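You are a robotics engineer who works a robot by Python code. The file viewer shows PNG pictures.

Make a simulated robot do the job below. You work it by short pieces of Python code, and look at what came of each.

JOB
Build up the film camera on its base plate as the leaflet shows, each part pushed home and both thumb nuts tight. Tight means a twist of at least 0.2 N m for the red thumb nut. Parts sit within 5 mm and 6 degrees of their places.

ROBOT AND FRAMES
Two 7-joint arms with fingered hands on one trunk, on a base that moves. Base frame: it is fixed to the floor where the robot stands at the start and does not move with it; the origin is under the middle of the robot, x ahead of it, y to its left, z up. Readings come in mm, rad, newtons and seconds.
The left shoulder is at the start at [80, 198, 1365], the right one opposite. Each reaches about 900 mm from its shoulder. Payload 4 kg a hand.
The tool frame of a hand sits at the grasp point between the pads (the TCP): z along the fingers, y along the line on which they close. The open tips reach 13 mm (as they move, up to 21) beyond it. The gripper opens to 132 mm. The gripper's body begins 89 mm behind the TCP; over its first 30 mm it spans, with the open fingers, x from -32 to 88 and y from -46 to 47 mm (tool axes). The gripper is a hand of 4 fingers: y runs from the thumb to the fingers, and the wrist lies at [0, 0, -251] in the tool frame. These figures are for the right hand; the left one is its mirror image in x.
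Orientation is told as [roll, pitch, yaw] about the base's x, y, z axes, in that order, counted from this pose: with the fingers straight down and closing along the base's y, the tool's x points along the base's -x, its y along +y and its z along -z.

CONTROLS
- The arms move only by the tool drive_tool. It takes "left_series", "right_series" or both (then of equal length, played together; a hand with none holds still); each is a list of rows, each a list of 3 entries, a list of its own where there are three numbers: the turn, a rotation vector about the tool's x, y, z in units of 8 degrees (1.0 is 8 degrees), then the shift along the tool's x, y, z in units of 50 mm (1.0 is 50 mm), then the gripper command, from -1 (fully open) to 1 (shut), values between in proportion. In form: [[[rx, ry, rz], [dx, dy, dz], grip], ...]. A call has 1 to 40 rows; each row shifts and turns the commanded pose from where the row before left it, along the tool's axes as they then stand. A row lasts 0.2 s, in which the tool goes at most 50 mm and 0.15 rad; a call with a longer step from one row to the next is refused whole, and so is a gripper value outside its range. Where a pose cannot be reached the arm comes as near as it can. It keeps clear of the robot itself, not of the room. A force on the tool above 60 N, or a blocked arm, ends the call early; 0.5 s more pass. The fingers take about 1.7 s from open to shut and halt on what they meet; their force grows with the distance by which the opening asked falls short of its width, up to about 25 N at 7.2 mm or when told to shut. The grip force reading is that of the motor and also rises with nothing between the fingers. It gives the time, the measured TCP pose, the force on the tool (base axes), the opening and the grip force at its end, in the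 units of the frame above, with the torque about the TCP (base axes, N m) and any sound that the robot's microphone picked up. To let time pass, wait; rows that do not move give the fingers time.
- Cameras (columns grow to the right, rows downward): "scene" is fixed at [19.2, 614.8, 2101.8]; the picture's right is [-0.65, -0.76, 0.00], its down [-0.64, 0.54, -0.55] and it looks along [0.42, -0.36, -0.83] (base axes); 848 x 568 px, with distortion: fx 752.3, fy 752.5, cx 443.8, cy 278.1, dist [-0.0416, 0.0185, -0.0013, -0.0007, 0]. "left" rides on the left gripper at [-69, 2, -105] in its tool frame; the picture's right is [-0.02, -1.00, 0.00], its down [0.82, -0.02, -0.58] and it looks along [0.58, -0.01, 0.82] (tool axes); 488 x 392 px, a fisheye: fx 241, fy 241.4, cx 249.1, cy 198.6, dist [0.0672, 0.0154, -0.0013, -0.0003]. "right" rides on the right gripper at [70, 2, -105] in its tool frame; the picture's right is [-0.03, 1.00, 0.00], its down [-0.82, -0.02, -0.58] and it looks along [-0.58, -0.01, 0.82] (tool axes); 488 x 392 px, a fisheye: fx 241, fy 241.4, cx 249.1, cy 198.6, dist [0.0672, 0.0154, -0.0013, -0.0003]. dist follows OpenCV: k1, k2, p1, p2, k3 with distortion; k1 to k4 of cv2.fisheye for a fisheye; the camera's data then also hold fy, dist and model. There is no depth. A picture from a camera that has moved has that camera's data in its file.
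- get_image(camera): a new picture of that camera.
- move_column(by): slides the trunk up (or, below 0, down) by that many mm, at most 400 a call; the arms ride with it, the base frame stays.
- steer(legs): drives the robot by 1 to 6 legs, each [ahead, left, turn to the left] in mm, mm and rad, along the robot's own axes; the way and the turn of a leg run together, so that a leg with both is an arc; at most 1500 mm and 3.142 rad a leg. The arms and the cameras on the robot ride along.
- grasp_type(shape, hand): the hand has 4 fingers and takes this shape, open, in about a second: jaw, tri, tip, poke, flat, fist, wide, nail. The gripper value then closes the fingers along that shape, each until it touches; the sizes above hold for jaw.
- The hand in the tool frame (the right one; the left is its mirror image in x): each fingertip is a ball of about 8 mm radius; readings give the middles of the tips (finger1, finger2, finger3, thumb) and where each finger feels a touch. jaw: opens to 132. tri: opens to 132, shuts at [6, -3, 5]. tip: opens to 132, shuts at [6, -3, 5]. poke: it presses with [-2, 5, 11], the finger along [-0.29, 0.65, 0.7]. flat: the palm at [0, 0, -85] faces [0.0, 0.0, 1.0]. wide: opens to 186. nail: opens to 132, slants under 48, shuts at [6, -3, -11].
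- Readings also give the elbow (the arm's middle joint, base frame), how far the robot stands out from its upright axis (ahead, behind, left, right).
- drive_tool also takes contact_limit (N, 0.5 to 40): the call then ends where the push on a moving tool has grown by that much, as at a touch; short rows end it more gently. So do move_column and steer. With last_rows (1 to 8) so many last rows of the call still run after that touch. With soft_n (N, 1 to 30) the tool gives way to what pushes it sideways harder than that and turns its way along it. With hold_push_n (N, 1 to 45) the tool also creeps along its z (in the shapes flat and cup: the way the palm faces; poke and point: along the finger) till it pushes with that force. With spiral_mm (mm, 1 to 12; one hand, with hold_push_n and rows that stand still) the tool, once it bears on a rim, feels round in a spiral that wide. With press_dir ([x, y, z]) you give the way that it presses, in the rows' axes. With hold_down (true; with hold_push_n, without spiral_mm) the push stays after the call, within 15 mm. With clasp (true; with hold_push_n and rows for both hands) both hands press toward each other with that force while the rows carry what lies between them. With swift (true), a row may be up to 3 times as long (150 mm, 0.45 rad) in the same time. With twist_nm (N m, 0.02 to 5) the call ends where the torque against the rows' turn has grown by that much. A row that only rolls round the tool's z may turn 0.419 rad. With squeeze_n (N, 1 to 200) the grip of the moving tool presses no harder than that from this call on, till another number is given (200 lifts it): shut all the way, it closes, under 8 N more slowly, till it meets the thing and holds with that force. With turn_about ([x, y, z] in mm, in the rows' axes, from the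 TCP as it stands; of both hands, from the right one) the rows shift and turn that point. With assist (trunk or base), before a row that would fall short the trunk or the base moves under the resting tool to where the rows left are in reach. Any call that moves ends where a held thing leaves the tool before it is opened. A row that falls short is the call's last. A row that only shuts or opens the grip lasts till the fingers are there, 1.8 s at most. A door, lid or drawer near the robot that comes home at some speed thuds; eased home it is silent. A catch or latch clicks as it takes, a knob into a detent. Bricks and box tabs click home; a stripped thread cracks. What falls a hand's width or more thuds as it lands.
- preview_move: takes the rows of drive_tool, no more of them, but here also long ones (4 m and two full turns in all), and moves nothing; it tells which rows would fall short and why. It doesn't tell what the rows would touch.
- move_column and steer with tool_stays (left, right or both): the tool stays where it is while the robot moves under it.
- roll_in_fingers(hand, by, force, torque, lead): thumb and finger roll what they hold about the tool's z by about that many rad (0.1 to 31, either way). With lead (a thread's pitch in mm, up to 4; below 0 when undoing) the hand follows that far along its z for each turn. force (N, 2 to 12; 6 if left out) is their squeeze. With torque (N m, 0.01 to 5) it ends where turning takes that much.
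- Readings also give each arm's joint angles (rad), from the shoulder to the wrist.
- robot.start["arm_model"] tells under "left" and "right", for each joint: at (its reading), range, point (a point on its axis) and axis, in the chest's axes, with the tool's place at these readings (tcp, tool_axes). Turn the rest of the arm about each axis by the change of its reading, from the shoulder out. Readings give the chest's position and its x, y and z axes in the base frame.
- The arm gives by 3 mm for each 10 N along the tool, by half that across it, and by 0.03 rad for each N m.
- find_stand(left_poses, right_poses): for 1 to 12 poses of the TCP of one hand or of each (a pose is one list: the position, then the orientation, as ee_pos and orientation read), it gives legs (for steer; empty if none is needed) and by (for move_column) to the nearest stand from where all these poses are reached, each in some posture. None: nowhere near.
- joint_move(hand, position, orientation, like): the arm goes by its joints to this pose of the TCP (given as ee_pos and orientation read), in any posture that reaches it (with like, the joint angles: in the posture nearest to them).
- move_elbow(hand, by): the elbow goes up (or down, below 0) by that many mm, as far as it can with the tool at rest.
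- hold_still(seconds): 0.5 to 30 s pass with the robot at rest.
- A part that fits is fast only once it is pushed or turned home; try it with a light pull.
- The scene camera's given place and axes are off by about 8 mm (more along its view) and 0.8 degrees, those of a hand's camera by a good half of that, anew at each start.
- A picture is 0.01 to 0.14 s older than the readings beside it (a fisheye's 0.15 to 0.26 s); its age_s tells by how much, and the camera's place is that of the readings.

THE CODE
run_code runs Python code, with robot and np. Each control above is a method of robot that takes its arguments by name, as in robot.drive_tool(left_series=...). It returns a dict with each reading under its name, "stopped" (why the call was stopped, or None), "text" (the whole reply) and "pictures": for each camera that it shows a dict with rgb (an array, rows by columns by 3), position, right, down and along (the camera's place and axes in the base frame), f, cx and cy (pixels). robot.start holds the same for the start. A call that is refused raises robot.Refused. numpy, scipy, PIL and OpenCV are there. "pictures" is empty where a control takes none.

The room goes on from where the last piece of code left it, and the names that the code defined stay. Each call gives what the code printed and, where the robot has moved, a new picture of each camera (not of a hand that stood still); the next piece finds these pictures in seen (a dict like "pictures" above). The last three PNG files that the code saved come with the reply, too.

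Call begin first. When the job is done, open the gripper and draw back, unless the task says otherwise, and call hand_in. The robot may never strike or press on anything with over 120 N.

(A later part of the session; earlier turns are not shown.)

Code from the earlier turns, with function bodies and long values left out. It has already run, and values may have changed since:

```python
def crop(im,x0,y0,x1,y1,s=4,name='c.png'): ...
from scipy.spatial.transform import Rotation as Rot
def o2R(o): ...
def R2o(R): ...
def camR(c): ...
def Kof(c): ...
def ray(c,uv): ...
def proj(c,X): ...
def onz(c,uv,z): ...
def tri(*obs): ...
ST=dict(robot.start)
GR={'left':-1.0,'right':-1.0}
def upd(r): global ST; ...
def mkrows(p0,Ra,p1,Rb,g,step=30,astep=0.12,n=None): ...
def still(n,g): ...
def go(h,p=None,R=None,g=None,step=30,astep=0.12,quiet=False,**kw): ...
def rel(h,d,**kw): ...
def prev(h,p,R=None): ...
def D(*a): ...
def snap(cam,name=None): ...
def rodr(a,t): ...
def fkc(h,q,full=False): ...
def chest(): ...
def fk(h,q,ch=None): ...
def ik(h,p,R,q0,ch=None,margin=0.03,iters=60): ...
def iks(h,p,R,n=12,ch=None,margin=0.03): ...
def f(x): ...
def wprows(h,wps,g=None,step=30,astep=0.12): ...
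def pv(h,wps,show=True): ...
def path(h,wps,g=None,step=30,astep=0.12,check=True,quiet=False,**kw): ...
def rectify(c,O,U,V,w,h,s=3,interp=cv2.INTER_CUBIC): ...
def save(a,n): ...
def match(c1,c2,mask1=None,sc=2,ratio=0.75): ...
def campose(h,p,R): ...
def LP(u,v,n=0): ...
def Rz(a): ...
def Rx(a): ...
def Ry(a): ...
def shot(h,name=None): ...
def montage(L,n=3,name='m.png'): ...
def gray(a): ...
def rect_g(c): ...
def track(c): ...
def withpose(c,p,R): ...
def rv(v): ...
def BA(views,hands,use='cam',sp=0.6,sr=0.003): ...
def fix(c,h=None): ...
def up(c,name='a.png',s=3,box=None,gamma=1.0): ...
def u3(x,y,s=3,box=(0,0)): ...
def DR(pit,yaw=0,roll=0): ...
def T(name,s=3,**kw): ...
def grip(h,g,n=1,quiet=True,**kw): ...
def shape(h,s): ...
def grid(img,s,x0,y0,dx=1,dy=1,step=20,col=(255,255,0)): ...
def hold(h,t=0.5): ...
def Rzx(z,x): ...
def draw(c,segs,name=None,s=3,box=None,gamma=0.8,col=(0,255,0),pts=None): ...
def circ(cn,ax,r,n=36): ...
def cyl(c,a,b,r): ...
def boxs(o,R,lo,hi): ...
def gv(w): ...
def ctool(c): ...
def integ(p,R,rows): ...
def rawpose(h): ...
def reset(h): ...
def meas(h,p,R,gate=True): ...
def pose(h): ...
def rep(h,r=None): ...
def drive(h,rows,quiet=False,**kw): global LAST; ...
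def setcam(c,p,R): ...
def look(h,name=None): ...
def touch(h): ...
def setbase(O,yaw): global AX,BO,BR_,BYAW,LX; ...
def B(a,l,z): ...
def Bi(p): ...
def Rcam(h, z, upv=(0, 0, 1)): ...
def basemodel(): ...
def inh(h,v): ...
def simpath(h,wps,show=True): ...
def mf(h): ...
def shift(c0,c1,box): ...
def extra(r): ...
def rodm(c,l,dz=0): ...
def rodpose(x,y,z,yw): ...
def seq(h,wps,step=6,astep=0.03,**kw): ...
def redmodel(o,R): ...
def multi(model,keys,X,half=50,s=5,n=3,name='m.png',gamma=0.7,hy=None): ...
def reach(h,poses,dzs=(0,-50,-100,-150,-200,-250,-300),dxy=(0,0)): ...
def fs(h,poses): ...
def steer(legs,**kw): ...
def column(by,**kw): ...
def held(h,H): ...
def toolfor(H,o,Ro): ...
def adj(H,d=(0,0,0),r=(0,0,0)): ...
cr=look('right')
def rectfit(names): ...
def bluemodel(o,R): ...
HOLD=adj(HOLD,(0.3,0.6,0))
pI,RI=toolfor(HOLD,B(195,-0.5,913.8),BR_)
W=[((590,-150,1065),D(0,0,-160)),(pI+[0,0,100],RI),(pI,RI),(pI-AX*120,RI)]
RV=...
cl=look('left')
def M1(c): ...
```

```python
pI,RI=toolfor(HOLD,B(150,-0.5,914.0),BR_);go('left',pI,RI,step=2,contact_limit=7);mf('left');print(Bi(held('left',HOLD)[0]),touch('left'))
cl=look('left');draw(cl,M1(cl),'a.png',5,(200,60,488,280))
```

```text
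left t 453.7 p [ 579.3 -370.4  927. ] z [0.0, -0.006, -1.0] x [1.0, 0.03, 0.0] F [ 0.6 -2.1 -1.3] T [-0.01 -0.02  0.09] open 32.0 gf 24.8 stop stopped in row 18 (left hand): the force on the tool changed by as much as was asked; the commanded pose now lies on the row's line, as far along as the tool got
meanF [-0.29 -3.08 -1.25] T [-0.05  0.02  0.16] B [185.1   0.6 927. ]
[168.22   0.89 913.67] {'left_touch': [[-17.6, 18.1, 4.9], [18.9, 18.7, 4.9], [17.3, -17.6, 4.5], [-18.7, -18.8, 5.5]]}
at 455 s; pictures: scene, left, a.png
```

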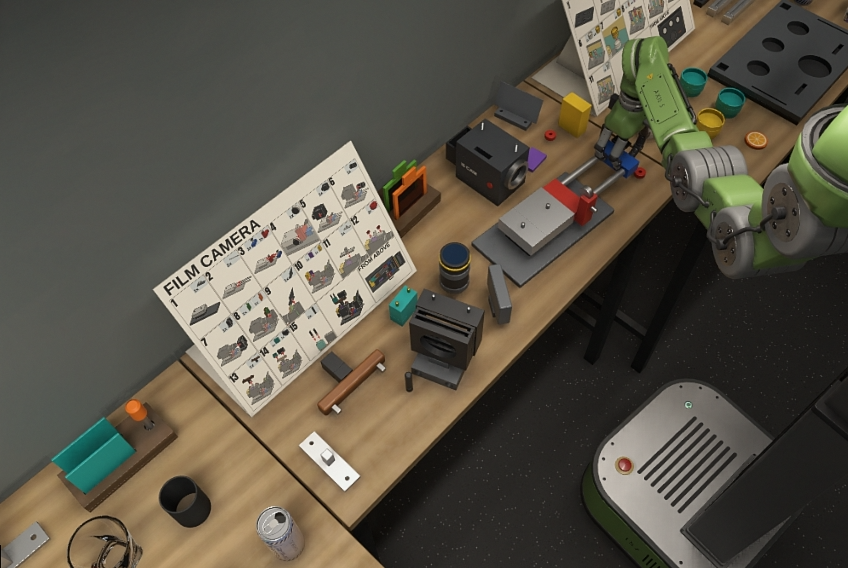

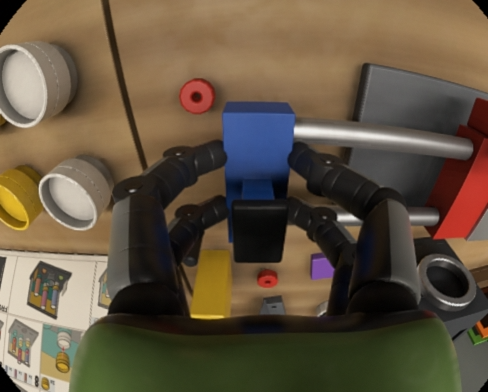

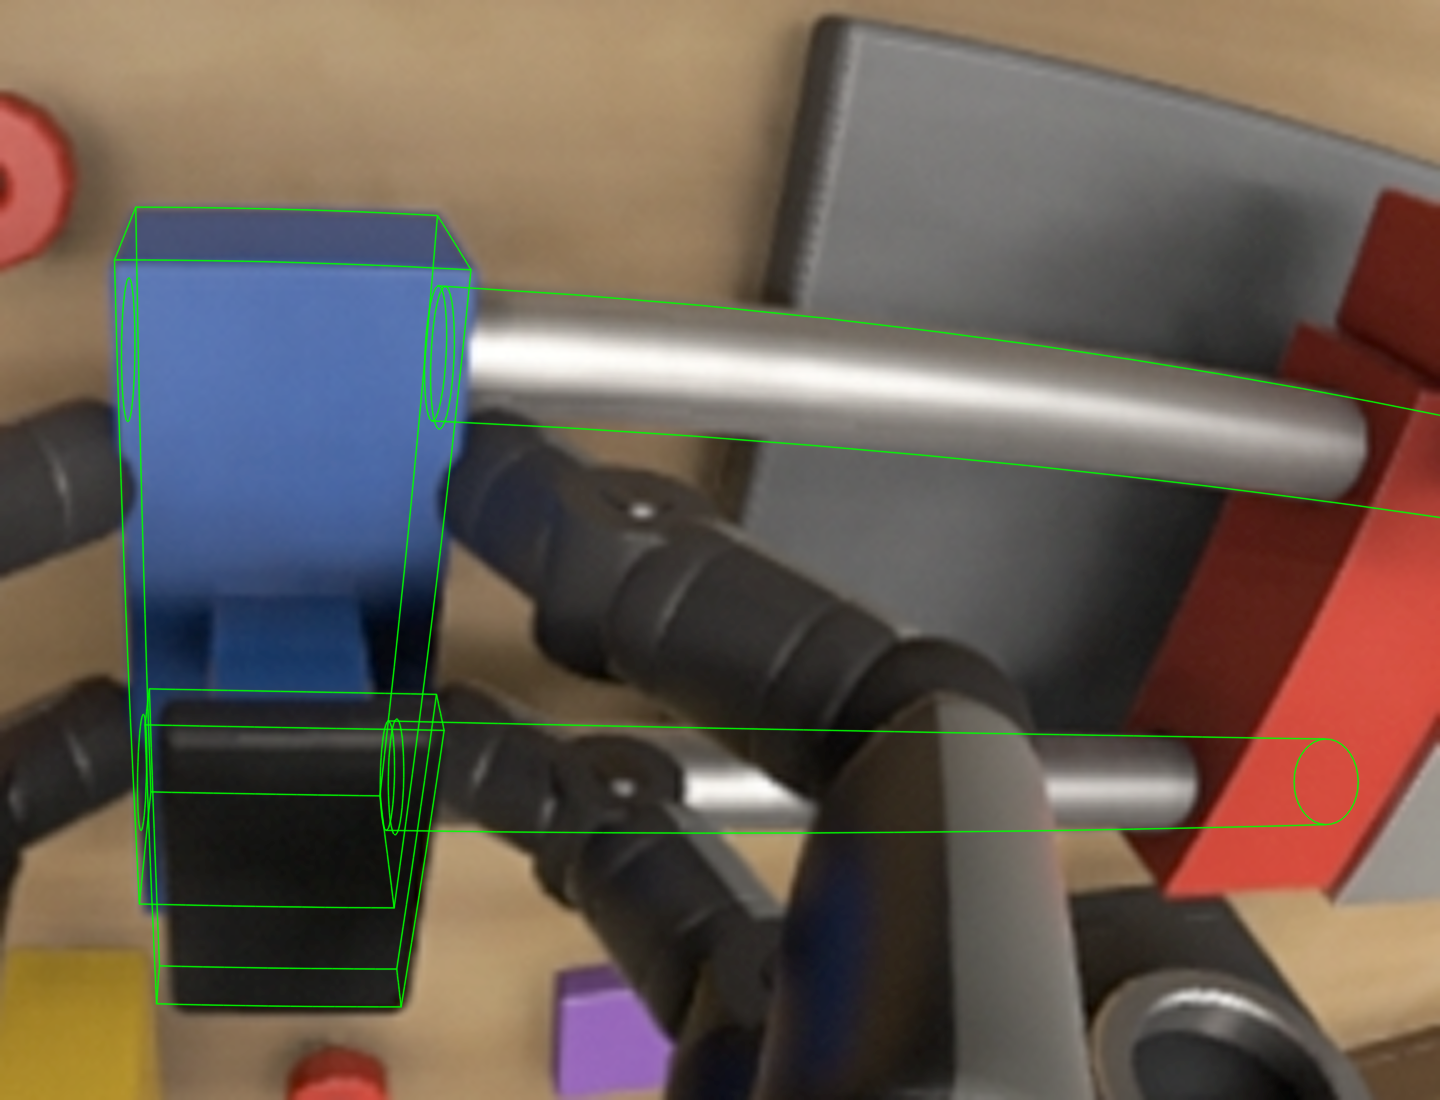

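```python
pI,RI=toolfor(HOLD,B(171,-1.0,913.8),BR_);go('left',pI,RI,step=2);print(Bi(held('left',HOLD)[0]))
rel('left',-AX*20,step=2,contact_limit=7);mf('left');print(Bi(held('left',HOLD)[0]),touch('left'))
```

```text
left t 455.5 p [ 577.2 -372.4  927.1] z [0.002, 0.001, -1.0] x [1.0, 0.018, 0.002] F [ 1.1  0.  -1.3] T [-0.01  0.   -0.01] open 32.0 gf 25.1 stop None
[170.06  -1.02 913.92]
left t 457.0 p [ 576.9 -371.2  926.8] z [-0.004, -0.009, -1.0] x [1.0, 0.027, -0.004] F [ 1.1 -4.1 -1.7] T [-0.01  0.    0.02] open 31.7 gf 25.7 stop stopped in row 5 (left hand): the force on the tool changed by as much as was asked; the commanded pose now lies on the row's line, as far along as the tool got
meanF [ 0.87 -3.58 -1.03] T [-0.03 -0.02  0.11] B [185.9  -1.8 926.8]
[169.01  -1.52 913.42] {'left_touch': [[-18.4, 17.9, 5.2], [17.3, 17.7, 4.4], [17.6, -17.5, 3.8], [-19.1, -18.6, 5.8]]}
at 457 s; pictures: scene
```

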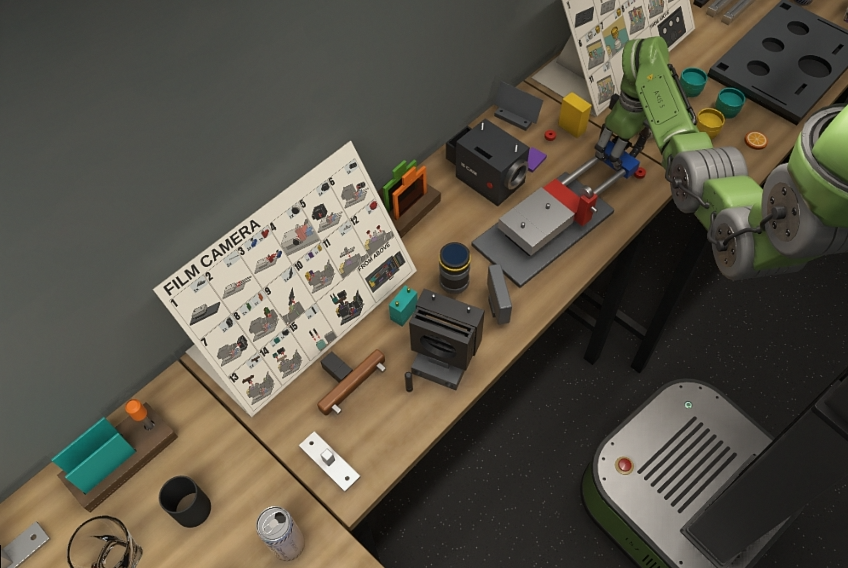

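```python
pI,RI=toolfor(HOLD,B(172,-0.4,913.4),BR_);go('left',pI,RI,step=2);mf('left')
for i in range(5):
    rel('left',[0,0,-1],quiet=True);F=mf('left')
    if F[2]>0.5: break
print(Bi(held('left',HOLD)[0]))
```

```text
left t 458.1 p [ 577.  -372.7  926.6] z [-0.0, 0.016, -1.0] x [1.0, 0.011, 0.0] F [ 1.9  0.1 -1.1] T [ 0.03  0.   -0.05] open 31.6 gf 25.1 stop None
meanF [ 0.9  -0.36 -0.92] T [ 0.01  0.   -0.04] B [187.4  -1.7 926.6]
meanF [ 1.03  0.05 -0.88] T [ 0.03 -0.02 -0.02] B [187.2  -1.7 925.9]
meanF [ 1.02 -0.33  0.56] T [ 0.02  0.01 -0.03] B [187.1  -1.7 925.3]
[169.9   -1.08 912.26]
at 460 s; pictures: scene
```

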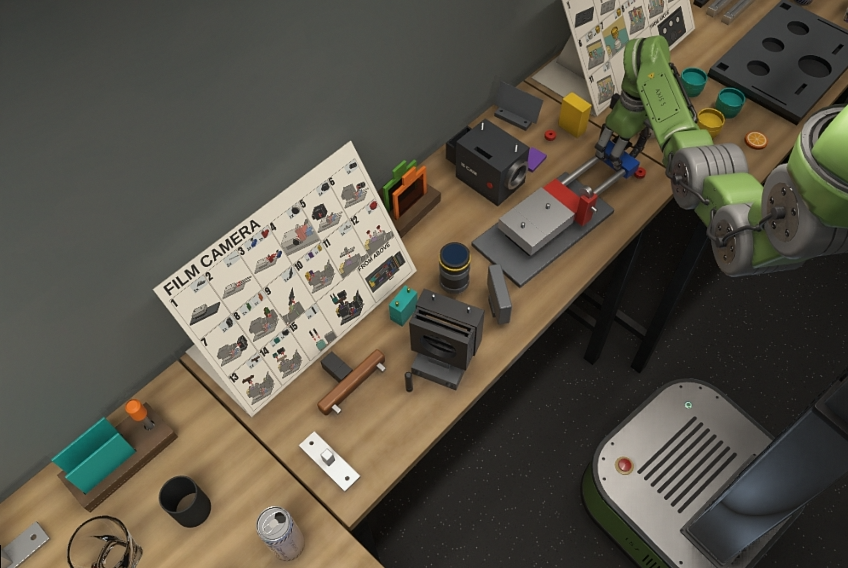

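```python
pI,RI=toolfor(HOLD,B(171,-0.3,912.2),BR_);go('left',pI,RI,step=2);mf('left')
rel('left',-AX*20,step=2,contact_limit=8);mf('left');print(Bi(held('left',HOLD)[0]),touch('left'))
```

```text
left t 460.8 p [ 578.  -373.3  925.5] z [0.003, 0.0, -1.0] x [1.0, 0.019, 0.003] F [-1.4  0.8  0. ] T [0.01 0.01 0.07] open 31.6 gf 25.5 stop None
meanF [-0.98  0.76 -0.03] T [-0.01 -0.02  0.05] B [188.   -0.7 925.5]
left t 462.8 p [ 578.6 -371.6  926.4] z [0.005, -0.009, -1.0] x [1.0, 0.029, 0.005] F [-1.2 -3.3 -0.1] T [-0.02 -0.02  0.15] open 31.7 gf 25.0 stop stopped in row 5 (left hand): the force on the tool changed by as much as was asked; the commanded pose now lies on the row's line, as far along as the tool got
meanF [-1.34 -3.2   0.11] T [0.01 0.06 0.1 ] B [186.3  -0.1 926.4]
[169.45   0.25 913.02] {'left_touch': [[-19.4, 17.7, 5.2], [18.1, 17.5, 4.0], [19.0, -18.3, 5.4], [-19.3, -17.9, 4.8]]}
at 463 s; pictures: scene
```

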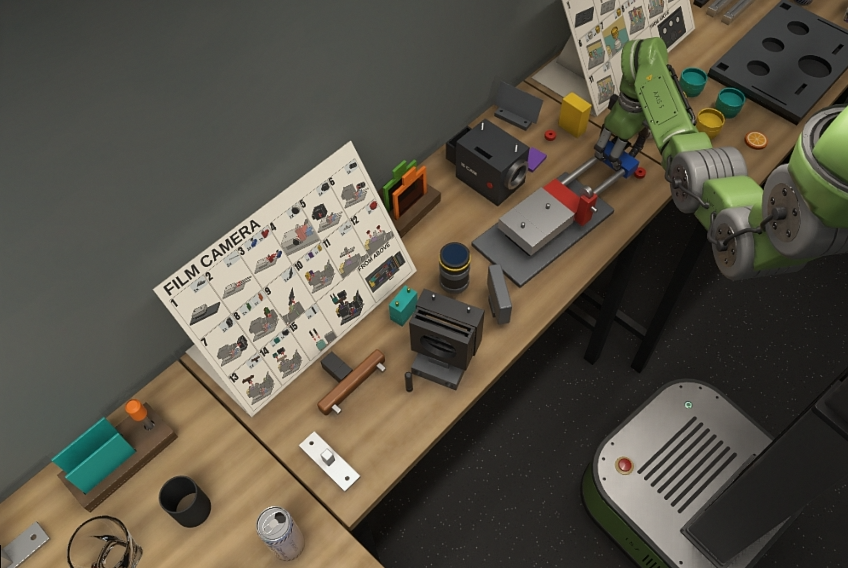

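```python
rel('left',AX*2.5,quiet=True);mf('left');rep('left')
pI,RI=toolfor(HOLD,B(171,-0.7,911.5),BR_@Rx(1.0));go('left',pI,RI,step=2);mf('left')
rel('left',-AX*20,step=2,contact_limit=9);mf('left');print(Bi(held('left',HOLD)[0]),touch('left'))
```

```text
meanF [-0.03 -0.03  1.09] T [0.02 0.   0.03] B [187.4   0.2 925.9]
left t 464.4 p [ 579.  -372.6  925.9] z [0.004, -0.006, -1.0] x [1.0, 0.02, 0.004] F [ 0.3 -0.4  1.2] T [0.02 0.   0.03] open 32.1 gf 25.4 stop None
left t 465.2 p [ 577.5 -373.2  924.8] z [0.018, 0.003, -1.0] x [1.0, 0.018, 0.018] F [2.1 1.2 0.4] T [ 0.02  0.01 -0.07] open 32.0 gf 25.0 stop None
meanF [2.37 0.85 0.01] T [ 0.06  0.01 -0.02] B [187.9  -1.3 924.8]
left t 467.3 p [ 578.7 -369.2  926.1] z [0.018, -0.003, -1.0] x [0.999, 0.028, 0.018] F [-0.7 -3.7  0.8] T [0.03 0.1  0.12] open 32.5 gf 24.9 stop stopped in row 6 (left hand): the force on the tool changed by as much as was asked; the commanded pose now lies on the row's line, as far along as the tool got
meanF [-0.22 -3.48  0.79] T [-0.02  0.08  0.11] B [183.9   0.  926.1]
[166.99   0.58 912.81] {'left_touch': [[-19.5, 18.8, 5.1], [17.6, 17.7, 4.7], [18.9, -17.5, 4.6], [-19.3, -18.2, 5.1]]}
at 468 s; pictures: scene
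```

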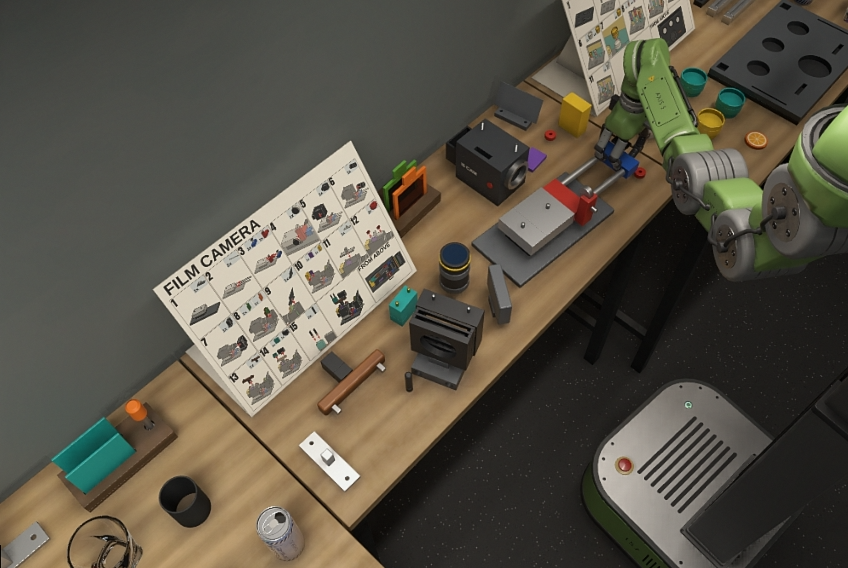

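```python
rel('left',AX*4,quiet=True);mf('left');rep('left')
Rr=Rcam('right',[0.9,0.35,-0.22])
print(ST['right_joint angles'])
print(np.array(iks('right',[470,-430,945],Rr,10)))
print(np.array(iks('right',[560,-640,1100],Rcam('right',[0.95,0.0,-0.3]),10)))
```

```text
meanF [0.06 0.27 1.74] T [0.07 0.07 0.  ] B [187.9   0.2 925.2]
left t 468.9 p [ 579.  -373.2  925.2] z [0.017, 0.004, -1.0] x [1.0, 0.02, 0.017] F [-0.2  0.5  1.6] T [0.07 0.07 0.  ] open 32.7 gf 24.9 stop None
[0.885, -0.23, 0.946, 1.688, 2.88, 1.646, -2.244]
[[ 0.31 -0.38 -0.42  2.1   1.76 -0.77  0.03]
 [ 0.31 -0.98  0.74  1.41 -1.63  0.78  2.58]
 [ 0.31 -0.97  0.73  1.42  1.91 -0.78 -0.15]
 [ 0.31 -1.    0.79  1.38  1.93 -0.78 -0.17]]
[[ 0.67 -0.94  1.22  1.43 -2.42  0.94 -2.85]
 [ 0.67 -1.11  1.5   1.21  1.3  -0.87  0.63]
 [ 0.67 -1.05  1.41  1.28  1.27 -0.89  0.68]]
at 469 s; pictures: scene
```

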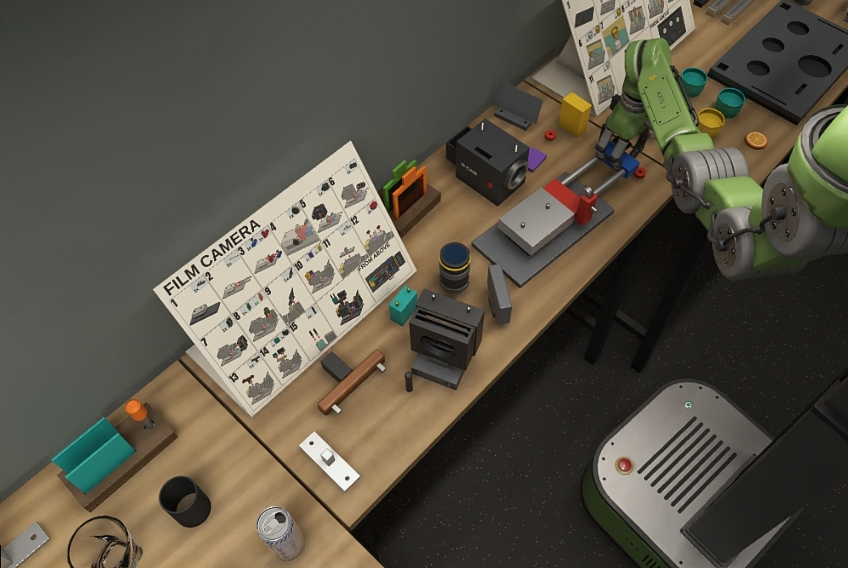

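```python
def jmove(h,p,R,like=None):
    kw={} if like is None else dict(like=[float(v) for v in like])
    r=upd(robot.joint_move(hand=h,position=[float(v) for v in p],orientation=R2o(R).tolist(),**kw));extra(r);reset(h);rep(h);print(ST[h+'_joint angles']);return r
pJ,RJ=[620,-800,1230],Rcam('right',[0.85,-0.4,-0.35])
q,e,a_=ik('right',pJ,RJ,[0.6,-0.2,1.0,1.3,0.8,-1.2,0.7]);print(q,e,a_)
jmove('right',pJ,RJ,q)
RV=[((600,-640,1090),Rcam('right',[0.9,0,-0.4])),((500,-500,1010),Rcam('right',[0.9,0.25,-0.3])),((465,-440,950),Rr)]
simpath('right',RV);pv('right',RV)
```

```text
[ 0.65 -0.37  1.2   1.35  0.56 -1.15  1.67] 0.006766445723196488 2.4441271278461888e-05
right t 473.9 p [ 620.3 -800.3 1230.6] z [0.848, -0.401, -0.346] x [0.314, -0.146, 0.938] F [ 0.6 -0.3 -0.6] T [-0.01  0.02  0.01] open 131.4 gf 0.0 stop None
[0.653, -0.386, 1.203, 1.342, 0.553, -1.129, 1.656]
q [ 0.57 -0.64  0.99  1.5   0.97 -1.05  1.12] err 0.0 0.00 j3 [  39. -426. 1288.] j4 [ 116. -475. 1143.] wrist [ 370. -640. 1192.]
q [ 0.52 -0.89  0.66  1.72  1.46 -0.94  0.45] err 0.0 0.00 j3 [  10. -416. 1317.] j4 [   8. -414. 1146.] wrist [ 269. -564. 1087.]
q [ 0.4  -0.82  0.42  1.63  1.82 -0.88 -0.02] err 0.0 0.00 j3 [  11. -432. 1308.] j4 [ -18. -420. 1139.] wrist [ 237. -529. 1006.]
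preview 13 ["right hand would fall short: row 9, 10, 11, 12, 13 (row 9: the arm would meet the robot's body; short by 4.0 mm and 0.0 rad; the last pose is in reach with the trunk moved by -500.0 mm; with assist the robot looks for a place from which the rows are in reach)"]
at 474 s; pictures: scene, right
```

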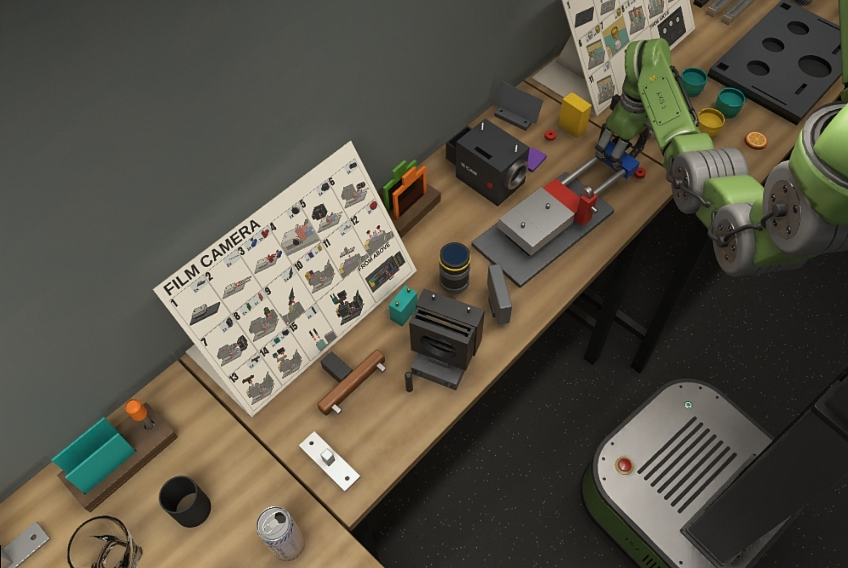

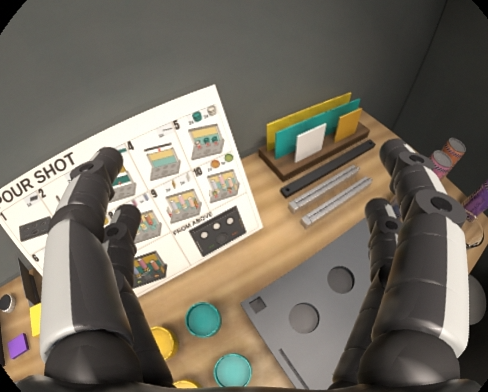

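```python
pI,RI=toolfor(HOLD,B(170,-0.3,912.0),BR_@Rx(0.3));go('left',pI,RI,step=2);mf('left')
def spiral(h,dirw,mm=3,n=9,rows=10,**kw):
    R=pose(h)[1];r=drive(h,still(rows,GR[h]),hold_push_n=n,spiral_mm=mm,press_dir=(R.T@np.array(dirw,float)).tolist(),**kw);return r
spiral('left',-AX,2.5,9,rows=5);mf('left');print(Bi(held('left',HOLD)[0]),touch('left'))
cl=look('left');draw(cl,M1(cl),'a.png',5,(200,60,488,280))
```

```text
left t 474.4 p [ 577.8 -372.2  925. ] z [0.007, 0.001, -1.0] x [1.0, 0.02, 0.007] F [ 2.1 -1.2 -0.1] T [-0.01  0.06 -0.04] open 32.7 gf 25.0 stop None
meanF [ 1.81 -2.03 -0.19] T [0.02 0.01 0.05] B [186.9  -1.  925. ]
   >> the left tool went since the first touch: [2.1, 6.8, 3.7]
left t 479.3 p [ 579.  -364.8  928.3] z [0.01, -0.074, -0.997] x [0.99, 0.141, -0.001] F [ 2.6 -3.3 -2. ] T [-0.04 -0.01  0.02] open 32.3 gf 24.8 stop stopped in row 5 (left hand): it sank and bears again, or is held from two sides; the commanded pose is now the measured one
meanF [ 2.56 -3.63 -0.66] T [ 0.02 -0.03 -0.02] B [179.6   0.4 928.3]
[163.68  -1.1  913.82] {'left_touch': [[-19.0, 18.8, 4.0], [17.8, 18.0, 4.7], [19.7, -18.3, 5.5], [-18.6, -19.2, 6.2]]}
at 480 s; pictures: scene, left, a.png
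```

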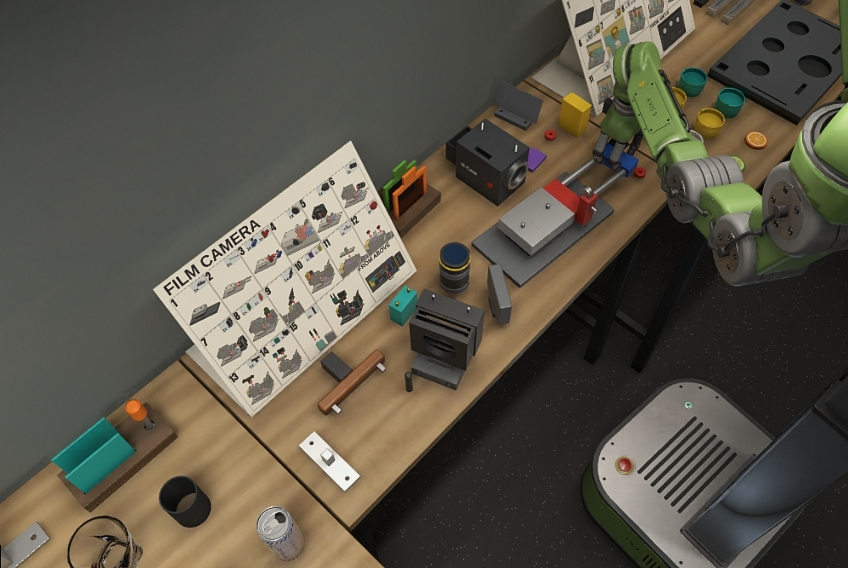

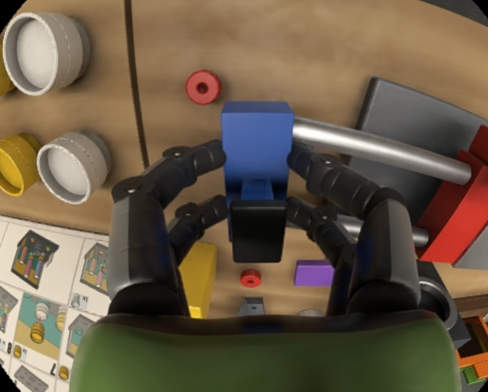

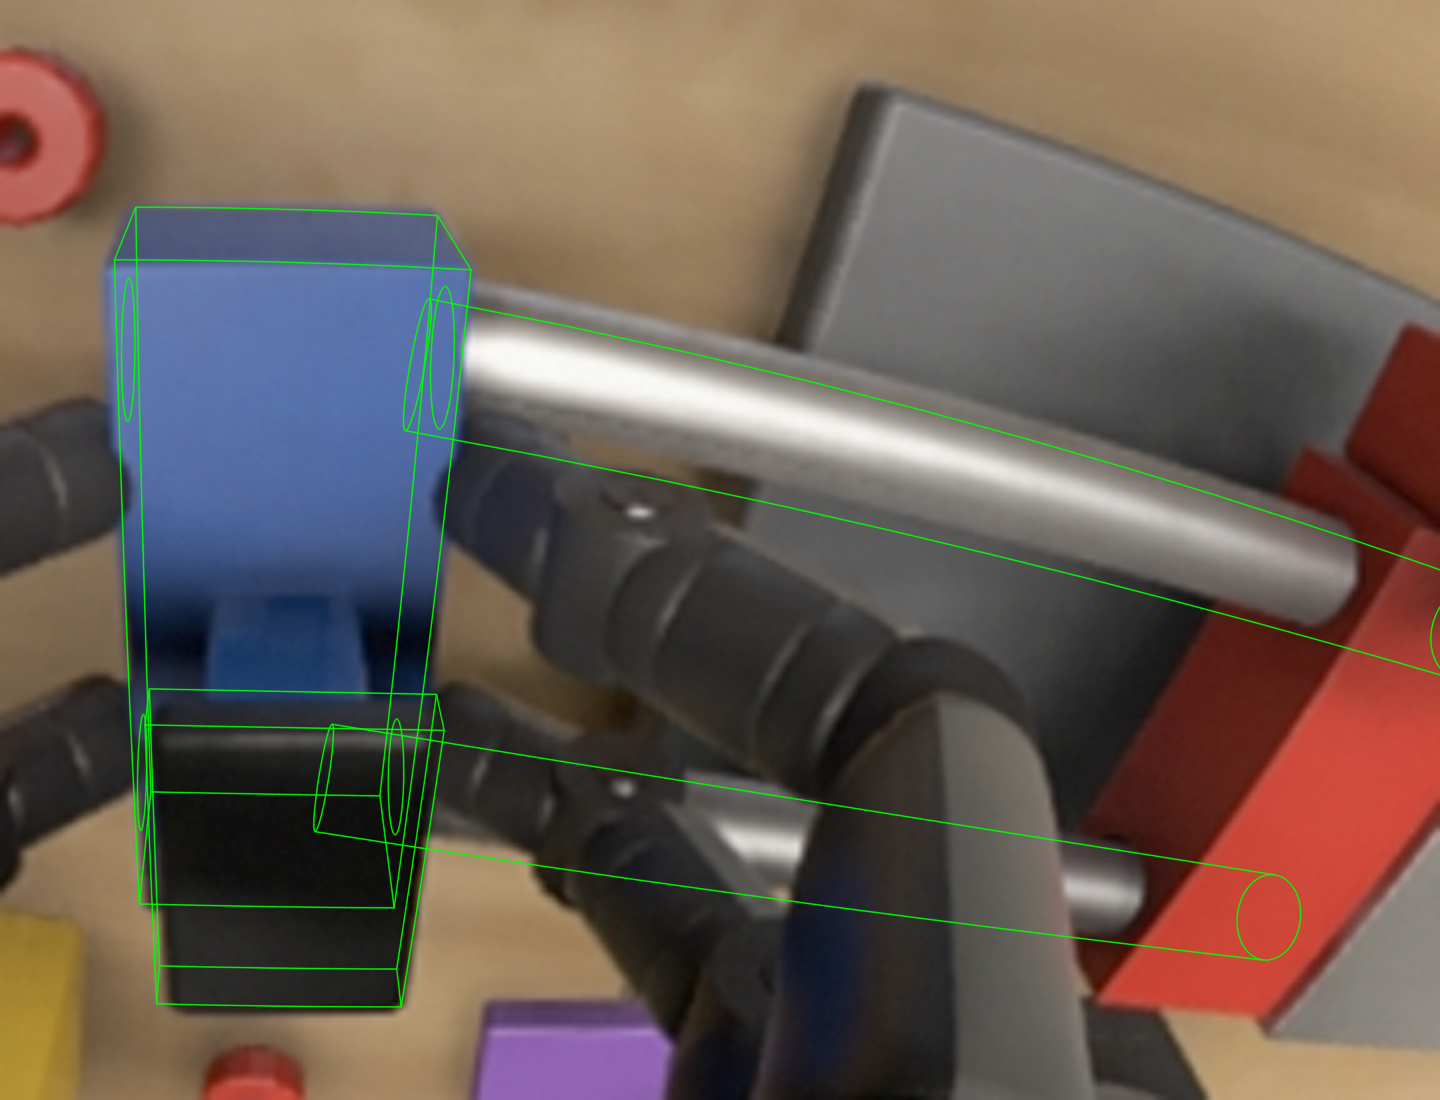

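```python
def st(h='left'):
    o,Ro=held(h,HOLD);print('part',np.round(Bi(o),1),'rpy',np.round(Rot.from_matrix(BR_.T@Ro).as_euler('xyz',degrees=True),1))
st()
pI,RI=toolfor(HOLD,B(166,-1.8,912.3),BR_@Rz(2.5)@Rx(0.8));go('left',pI,RI,step=1,astep=0.02,contact_limit=10);mf('left');st()
cl=look('left');draw(cl,M1(cl),'a.png',5,(200,60,488,280))
```

```text
part [163.8  -1.4 913.9] rpy [-0.2 -4.3  6.9]
left t 482.0 p [ 577.4 -367.9  925.6] z [0.015, 0.001, -1.0] x [0.998, 0.064, 0.016] F [ 1.8 -3.1 -0.1] T [0.01 0.06 0.04] open 32.3 gf 24.9 stop None
meanF [ 2.31 -3.3   0.55] T [0.01 0.05 0.06] B [182.6  -1.2 925.6]
part [165.6  -1.3 912.4] rpy [ 0.8 -0.   2.5]
at 483 s; pictures: scene, left, a.png
```

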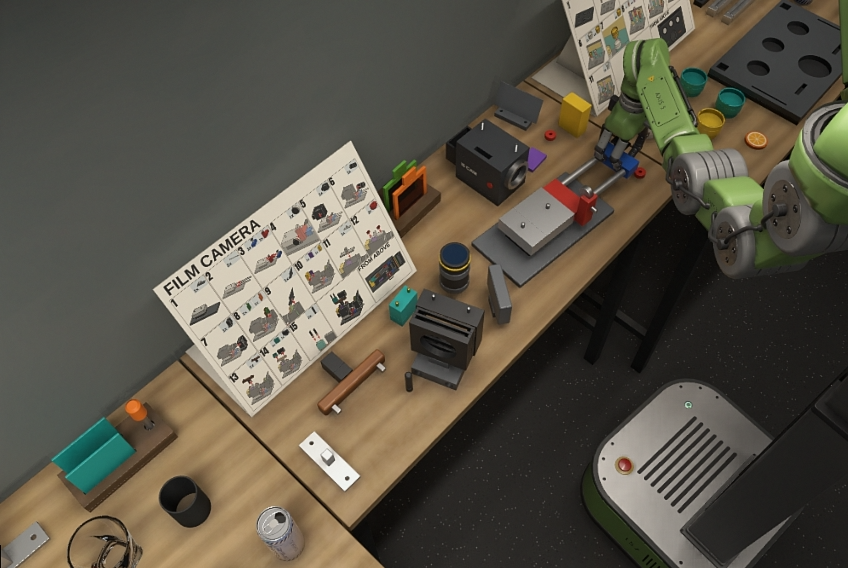

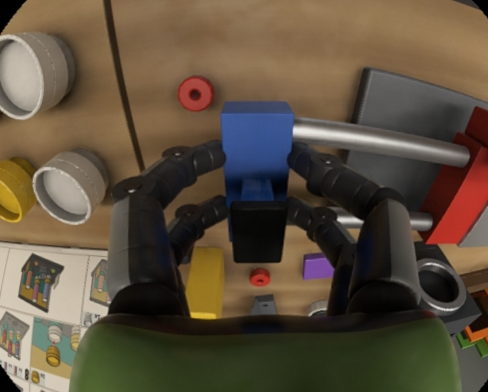

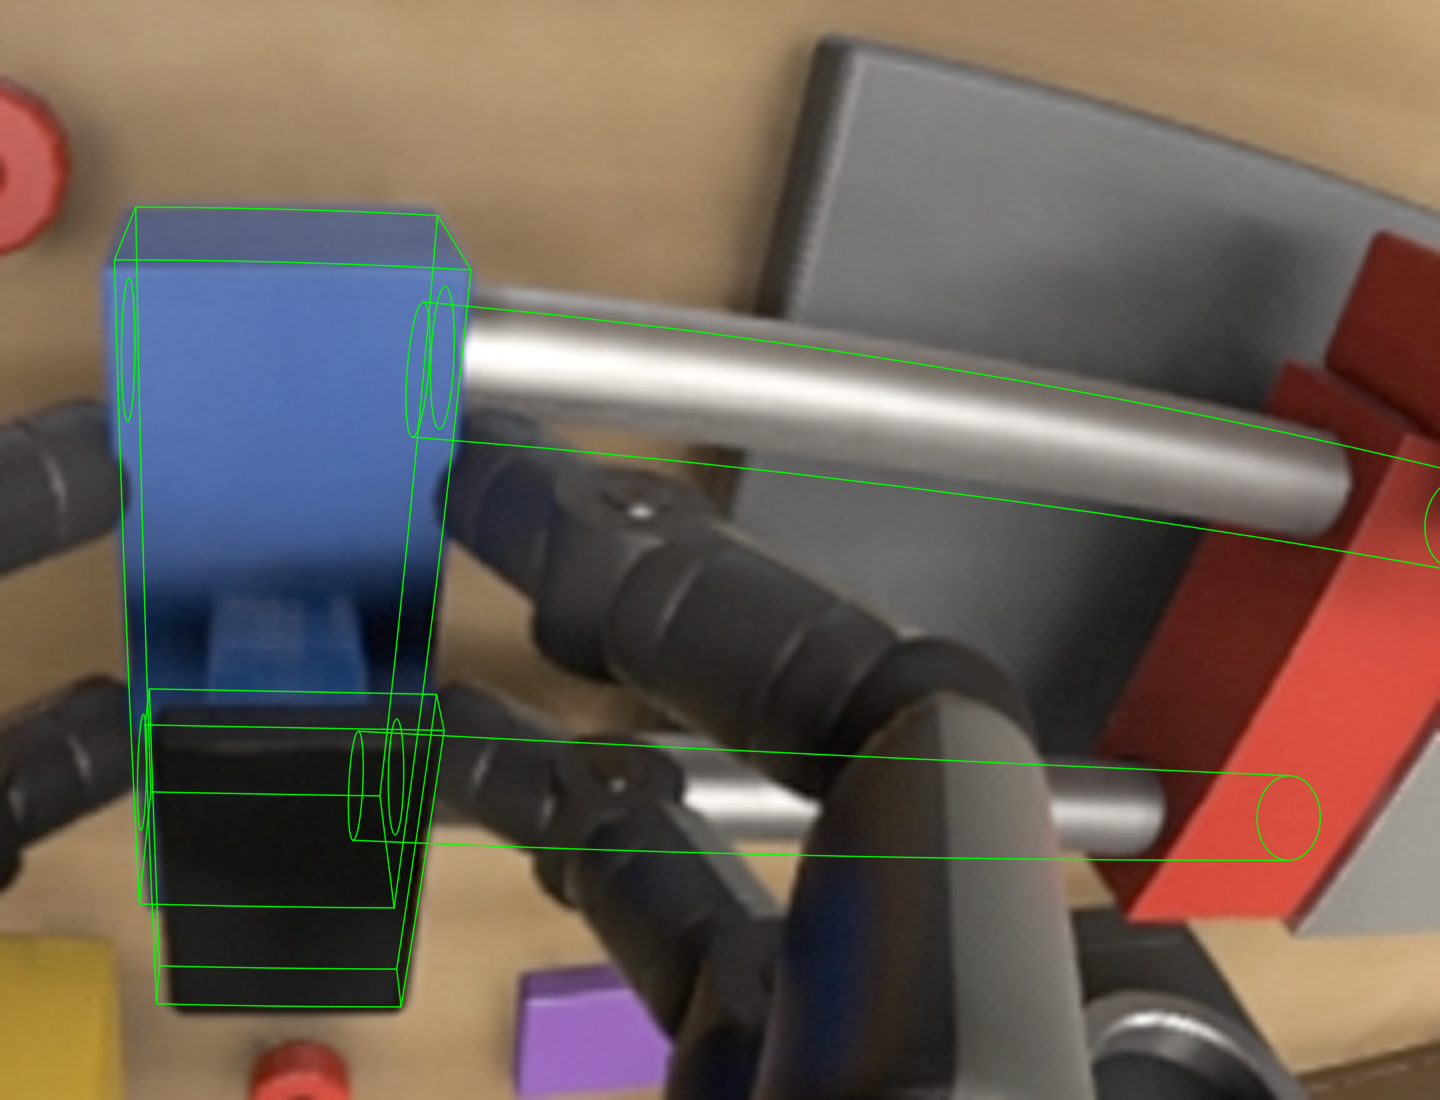

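```python
def turn(h,pt,axis,deg,shift=(0,0,0),**kw):
    p,R=pose(h);M=rv(np.array(axis,float)/np.linalg.norm(axis)*np.radians(deg));pt=np.array(pt,float)
    return go(h,pt+M@(p-pt)+np.array(shift,float),M@R,**kw)
for i in range(4):
    o,Ro=held('left',HOLD)
    turn('left',o+Ro@[0,30,0],AX,0.7,shift=-AX*0.5,quiet=True);F=mf('left');st()
    if abs(F[1])<1.2: break
cl=look('left');draw(cl,M1(cl),'a.png',5,(200,60,488,280))
```

```text
meanF [ 4.19 -3.2   1.15] T [0.01 0.07 0.02] B [182.2  -0.9 925.8]
part [165.1  -0.8 912.6] rpy [ 1.6 -0.1  2.6]
meanF [ 2.59 -4.8   1.98] T [0.03 0.1  0.12] B [182.3  -0.7 925.8]
part [165.3  -0.5 912.6] rpy [ 2.2 -0.1  2.5]
meanF [ 2.69 -5.04  2.84] T [-0.02  0.13  0.09] B [182.1  -0.7 925.8]
part [165.2  -0.3 912.5] rpy [ 2.9 -0.2  2.6]
meanF [ 4.57 -5.9   4.08] T [0.   0.13 0.02] B [181.9  -0.7 925.7]
part [164.9  -0.2 912.4] rpy [ 3.7 -0.2  2.6]
at 489 s; pictures: scene, a.png
```

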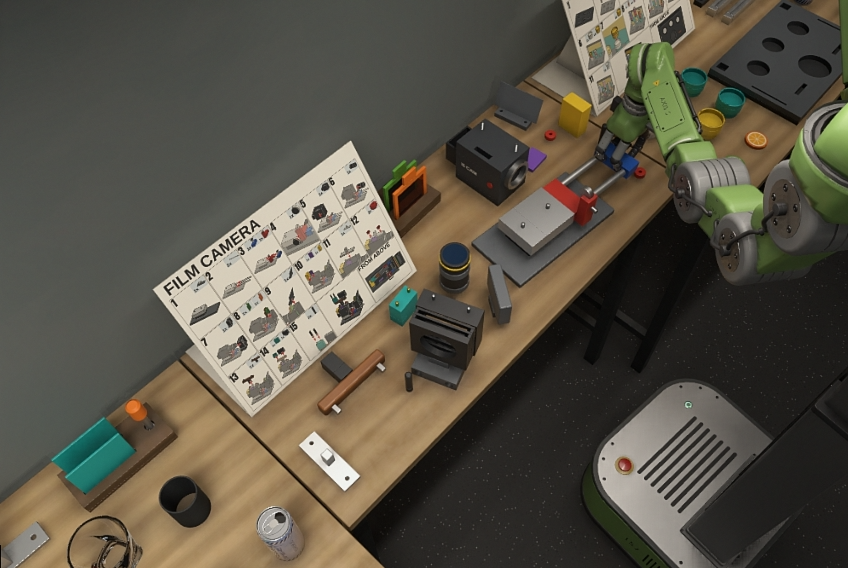

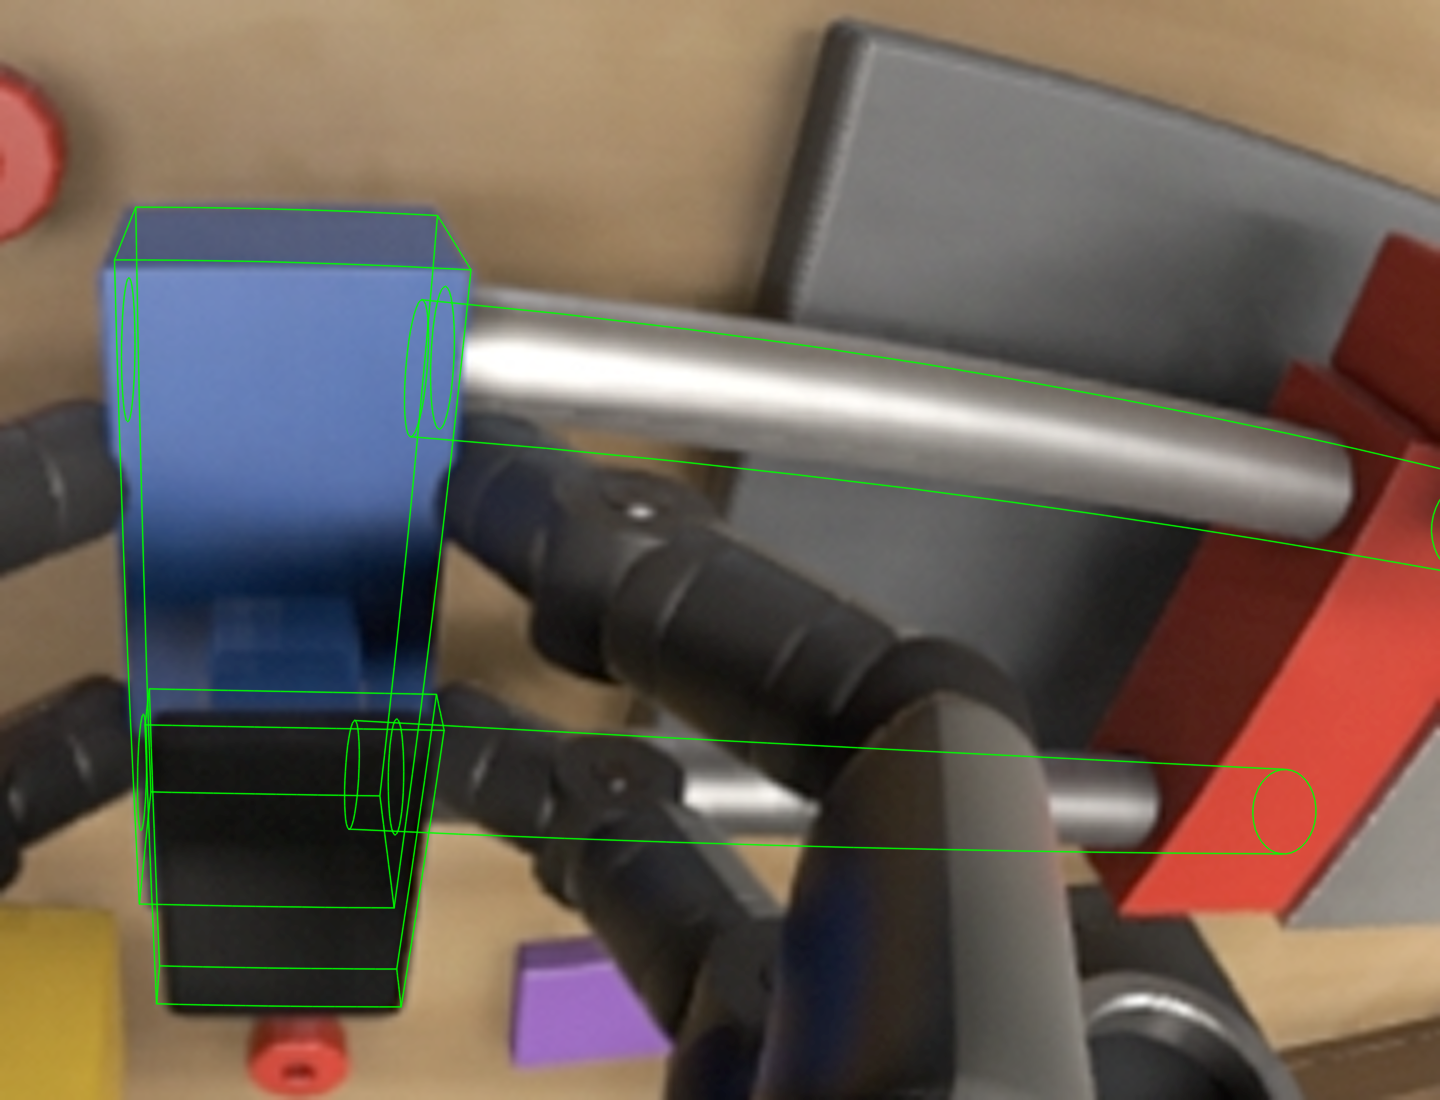

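```python
for i in range(4):
    o,Ro=held('left',HOLD)
    turn('left',o+Ro@[0,30,0],[0,0,1],-0.6,shift=-AX*1.0,quiet=True);F=mf('left');st()
    if abs(F[1])>14: break
cl=look('left');draw(cl,M1(cl),'a.png',5,(200,60,488,280));print(touch('left'))
```

```text
meanF [ 4.52 -8.51  2.77] T [-0.05  0.09  0.17] B [181.4  -0.7 926.1]
part [164.4  -0.1 912.9] rpy [ 3.7 -0.3  2.1]
meanF [  3.64 -10.46   2.76] T [-0.05  0.12  0.22] B [180.4  -1.2 926.6]
part [163.4  -0.3 913.3] rpy [ 3.8 -0.4  1.7]
meanF [ 1.25 -9.11  2.99] T [-0.04  0.15  0.06] B [179.4  -1.4 926.8]
part [162.5  -0.5 913.4] rpy [ 3.4 -0.6  1.3]
meanF [ 1.25 -5.74  4.09] T [-0.01  0.2   0.02] B [177.8  -1.4 926.9]
part [160.8  -0.1 913.7] rpy [ 3.6 -0.2  0.1]
{'left_touch': [[-19.0, 19.2, 3.9], [17.5, 18.2, 5.0], [19.0, -17.3, 4.4], [-18.8, -18.6, 5.6]]}
at 494 s; pictures: scene, left, a.png
```

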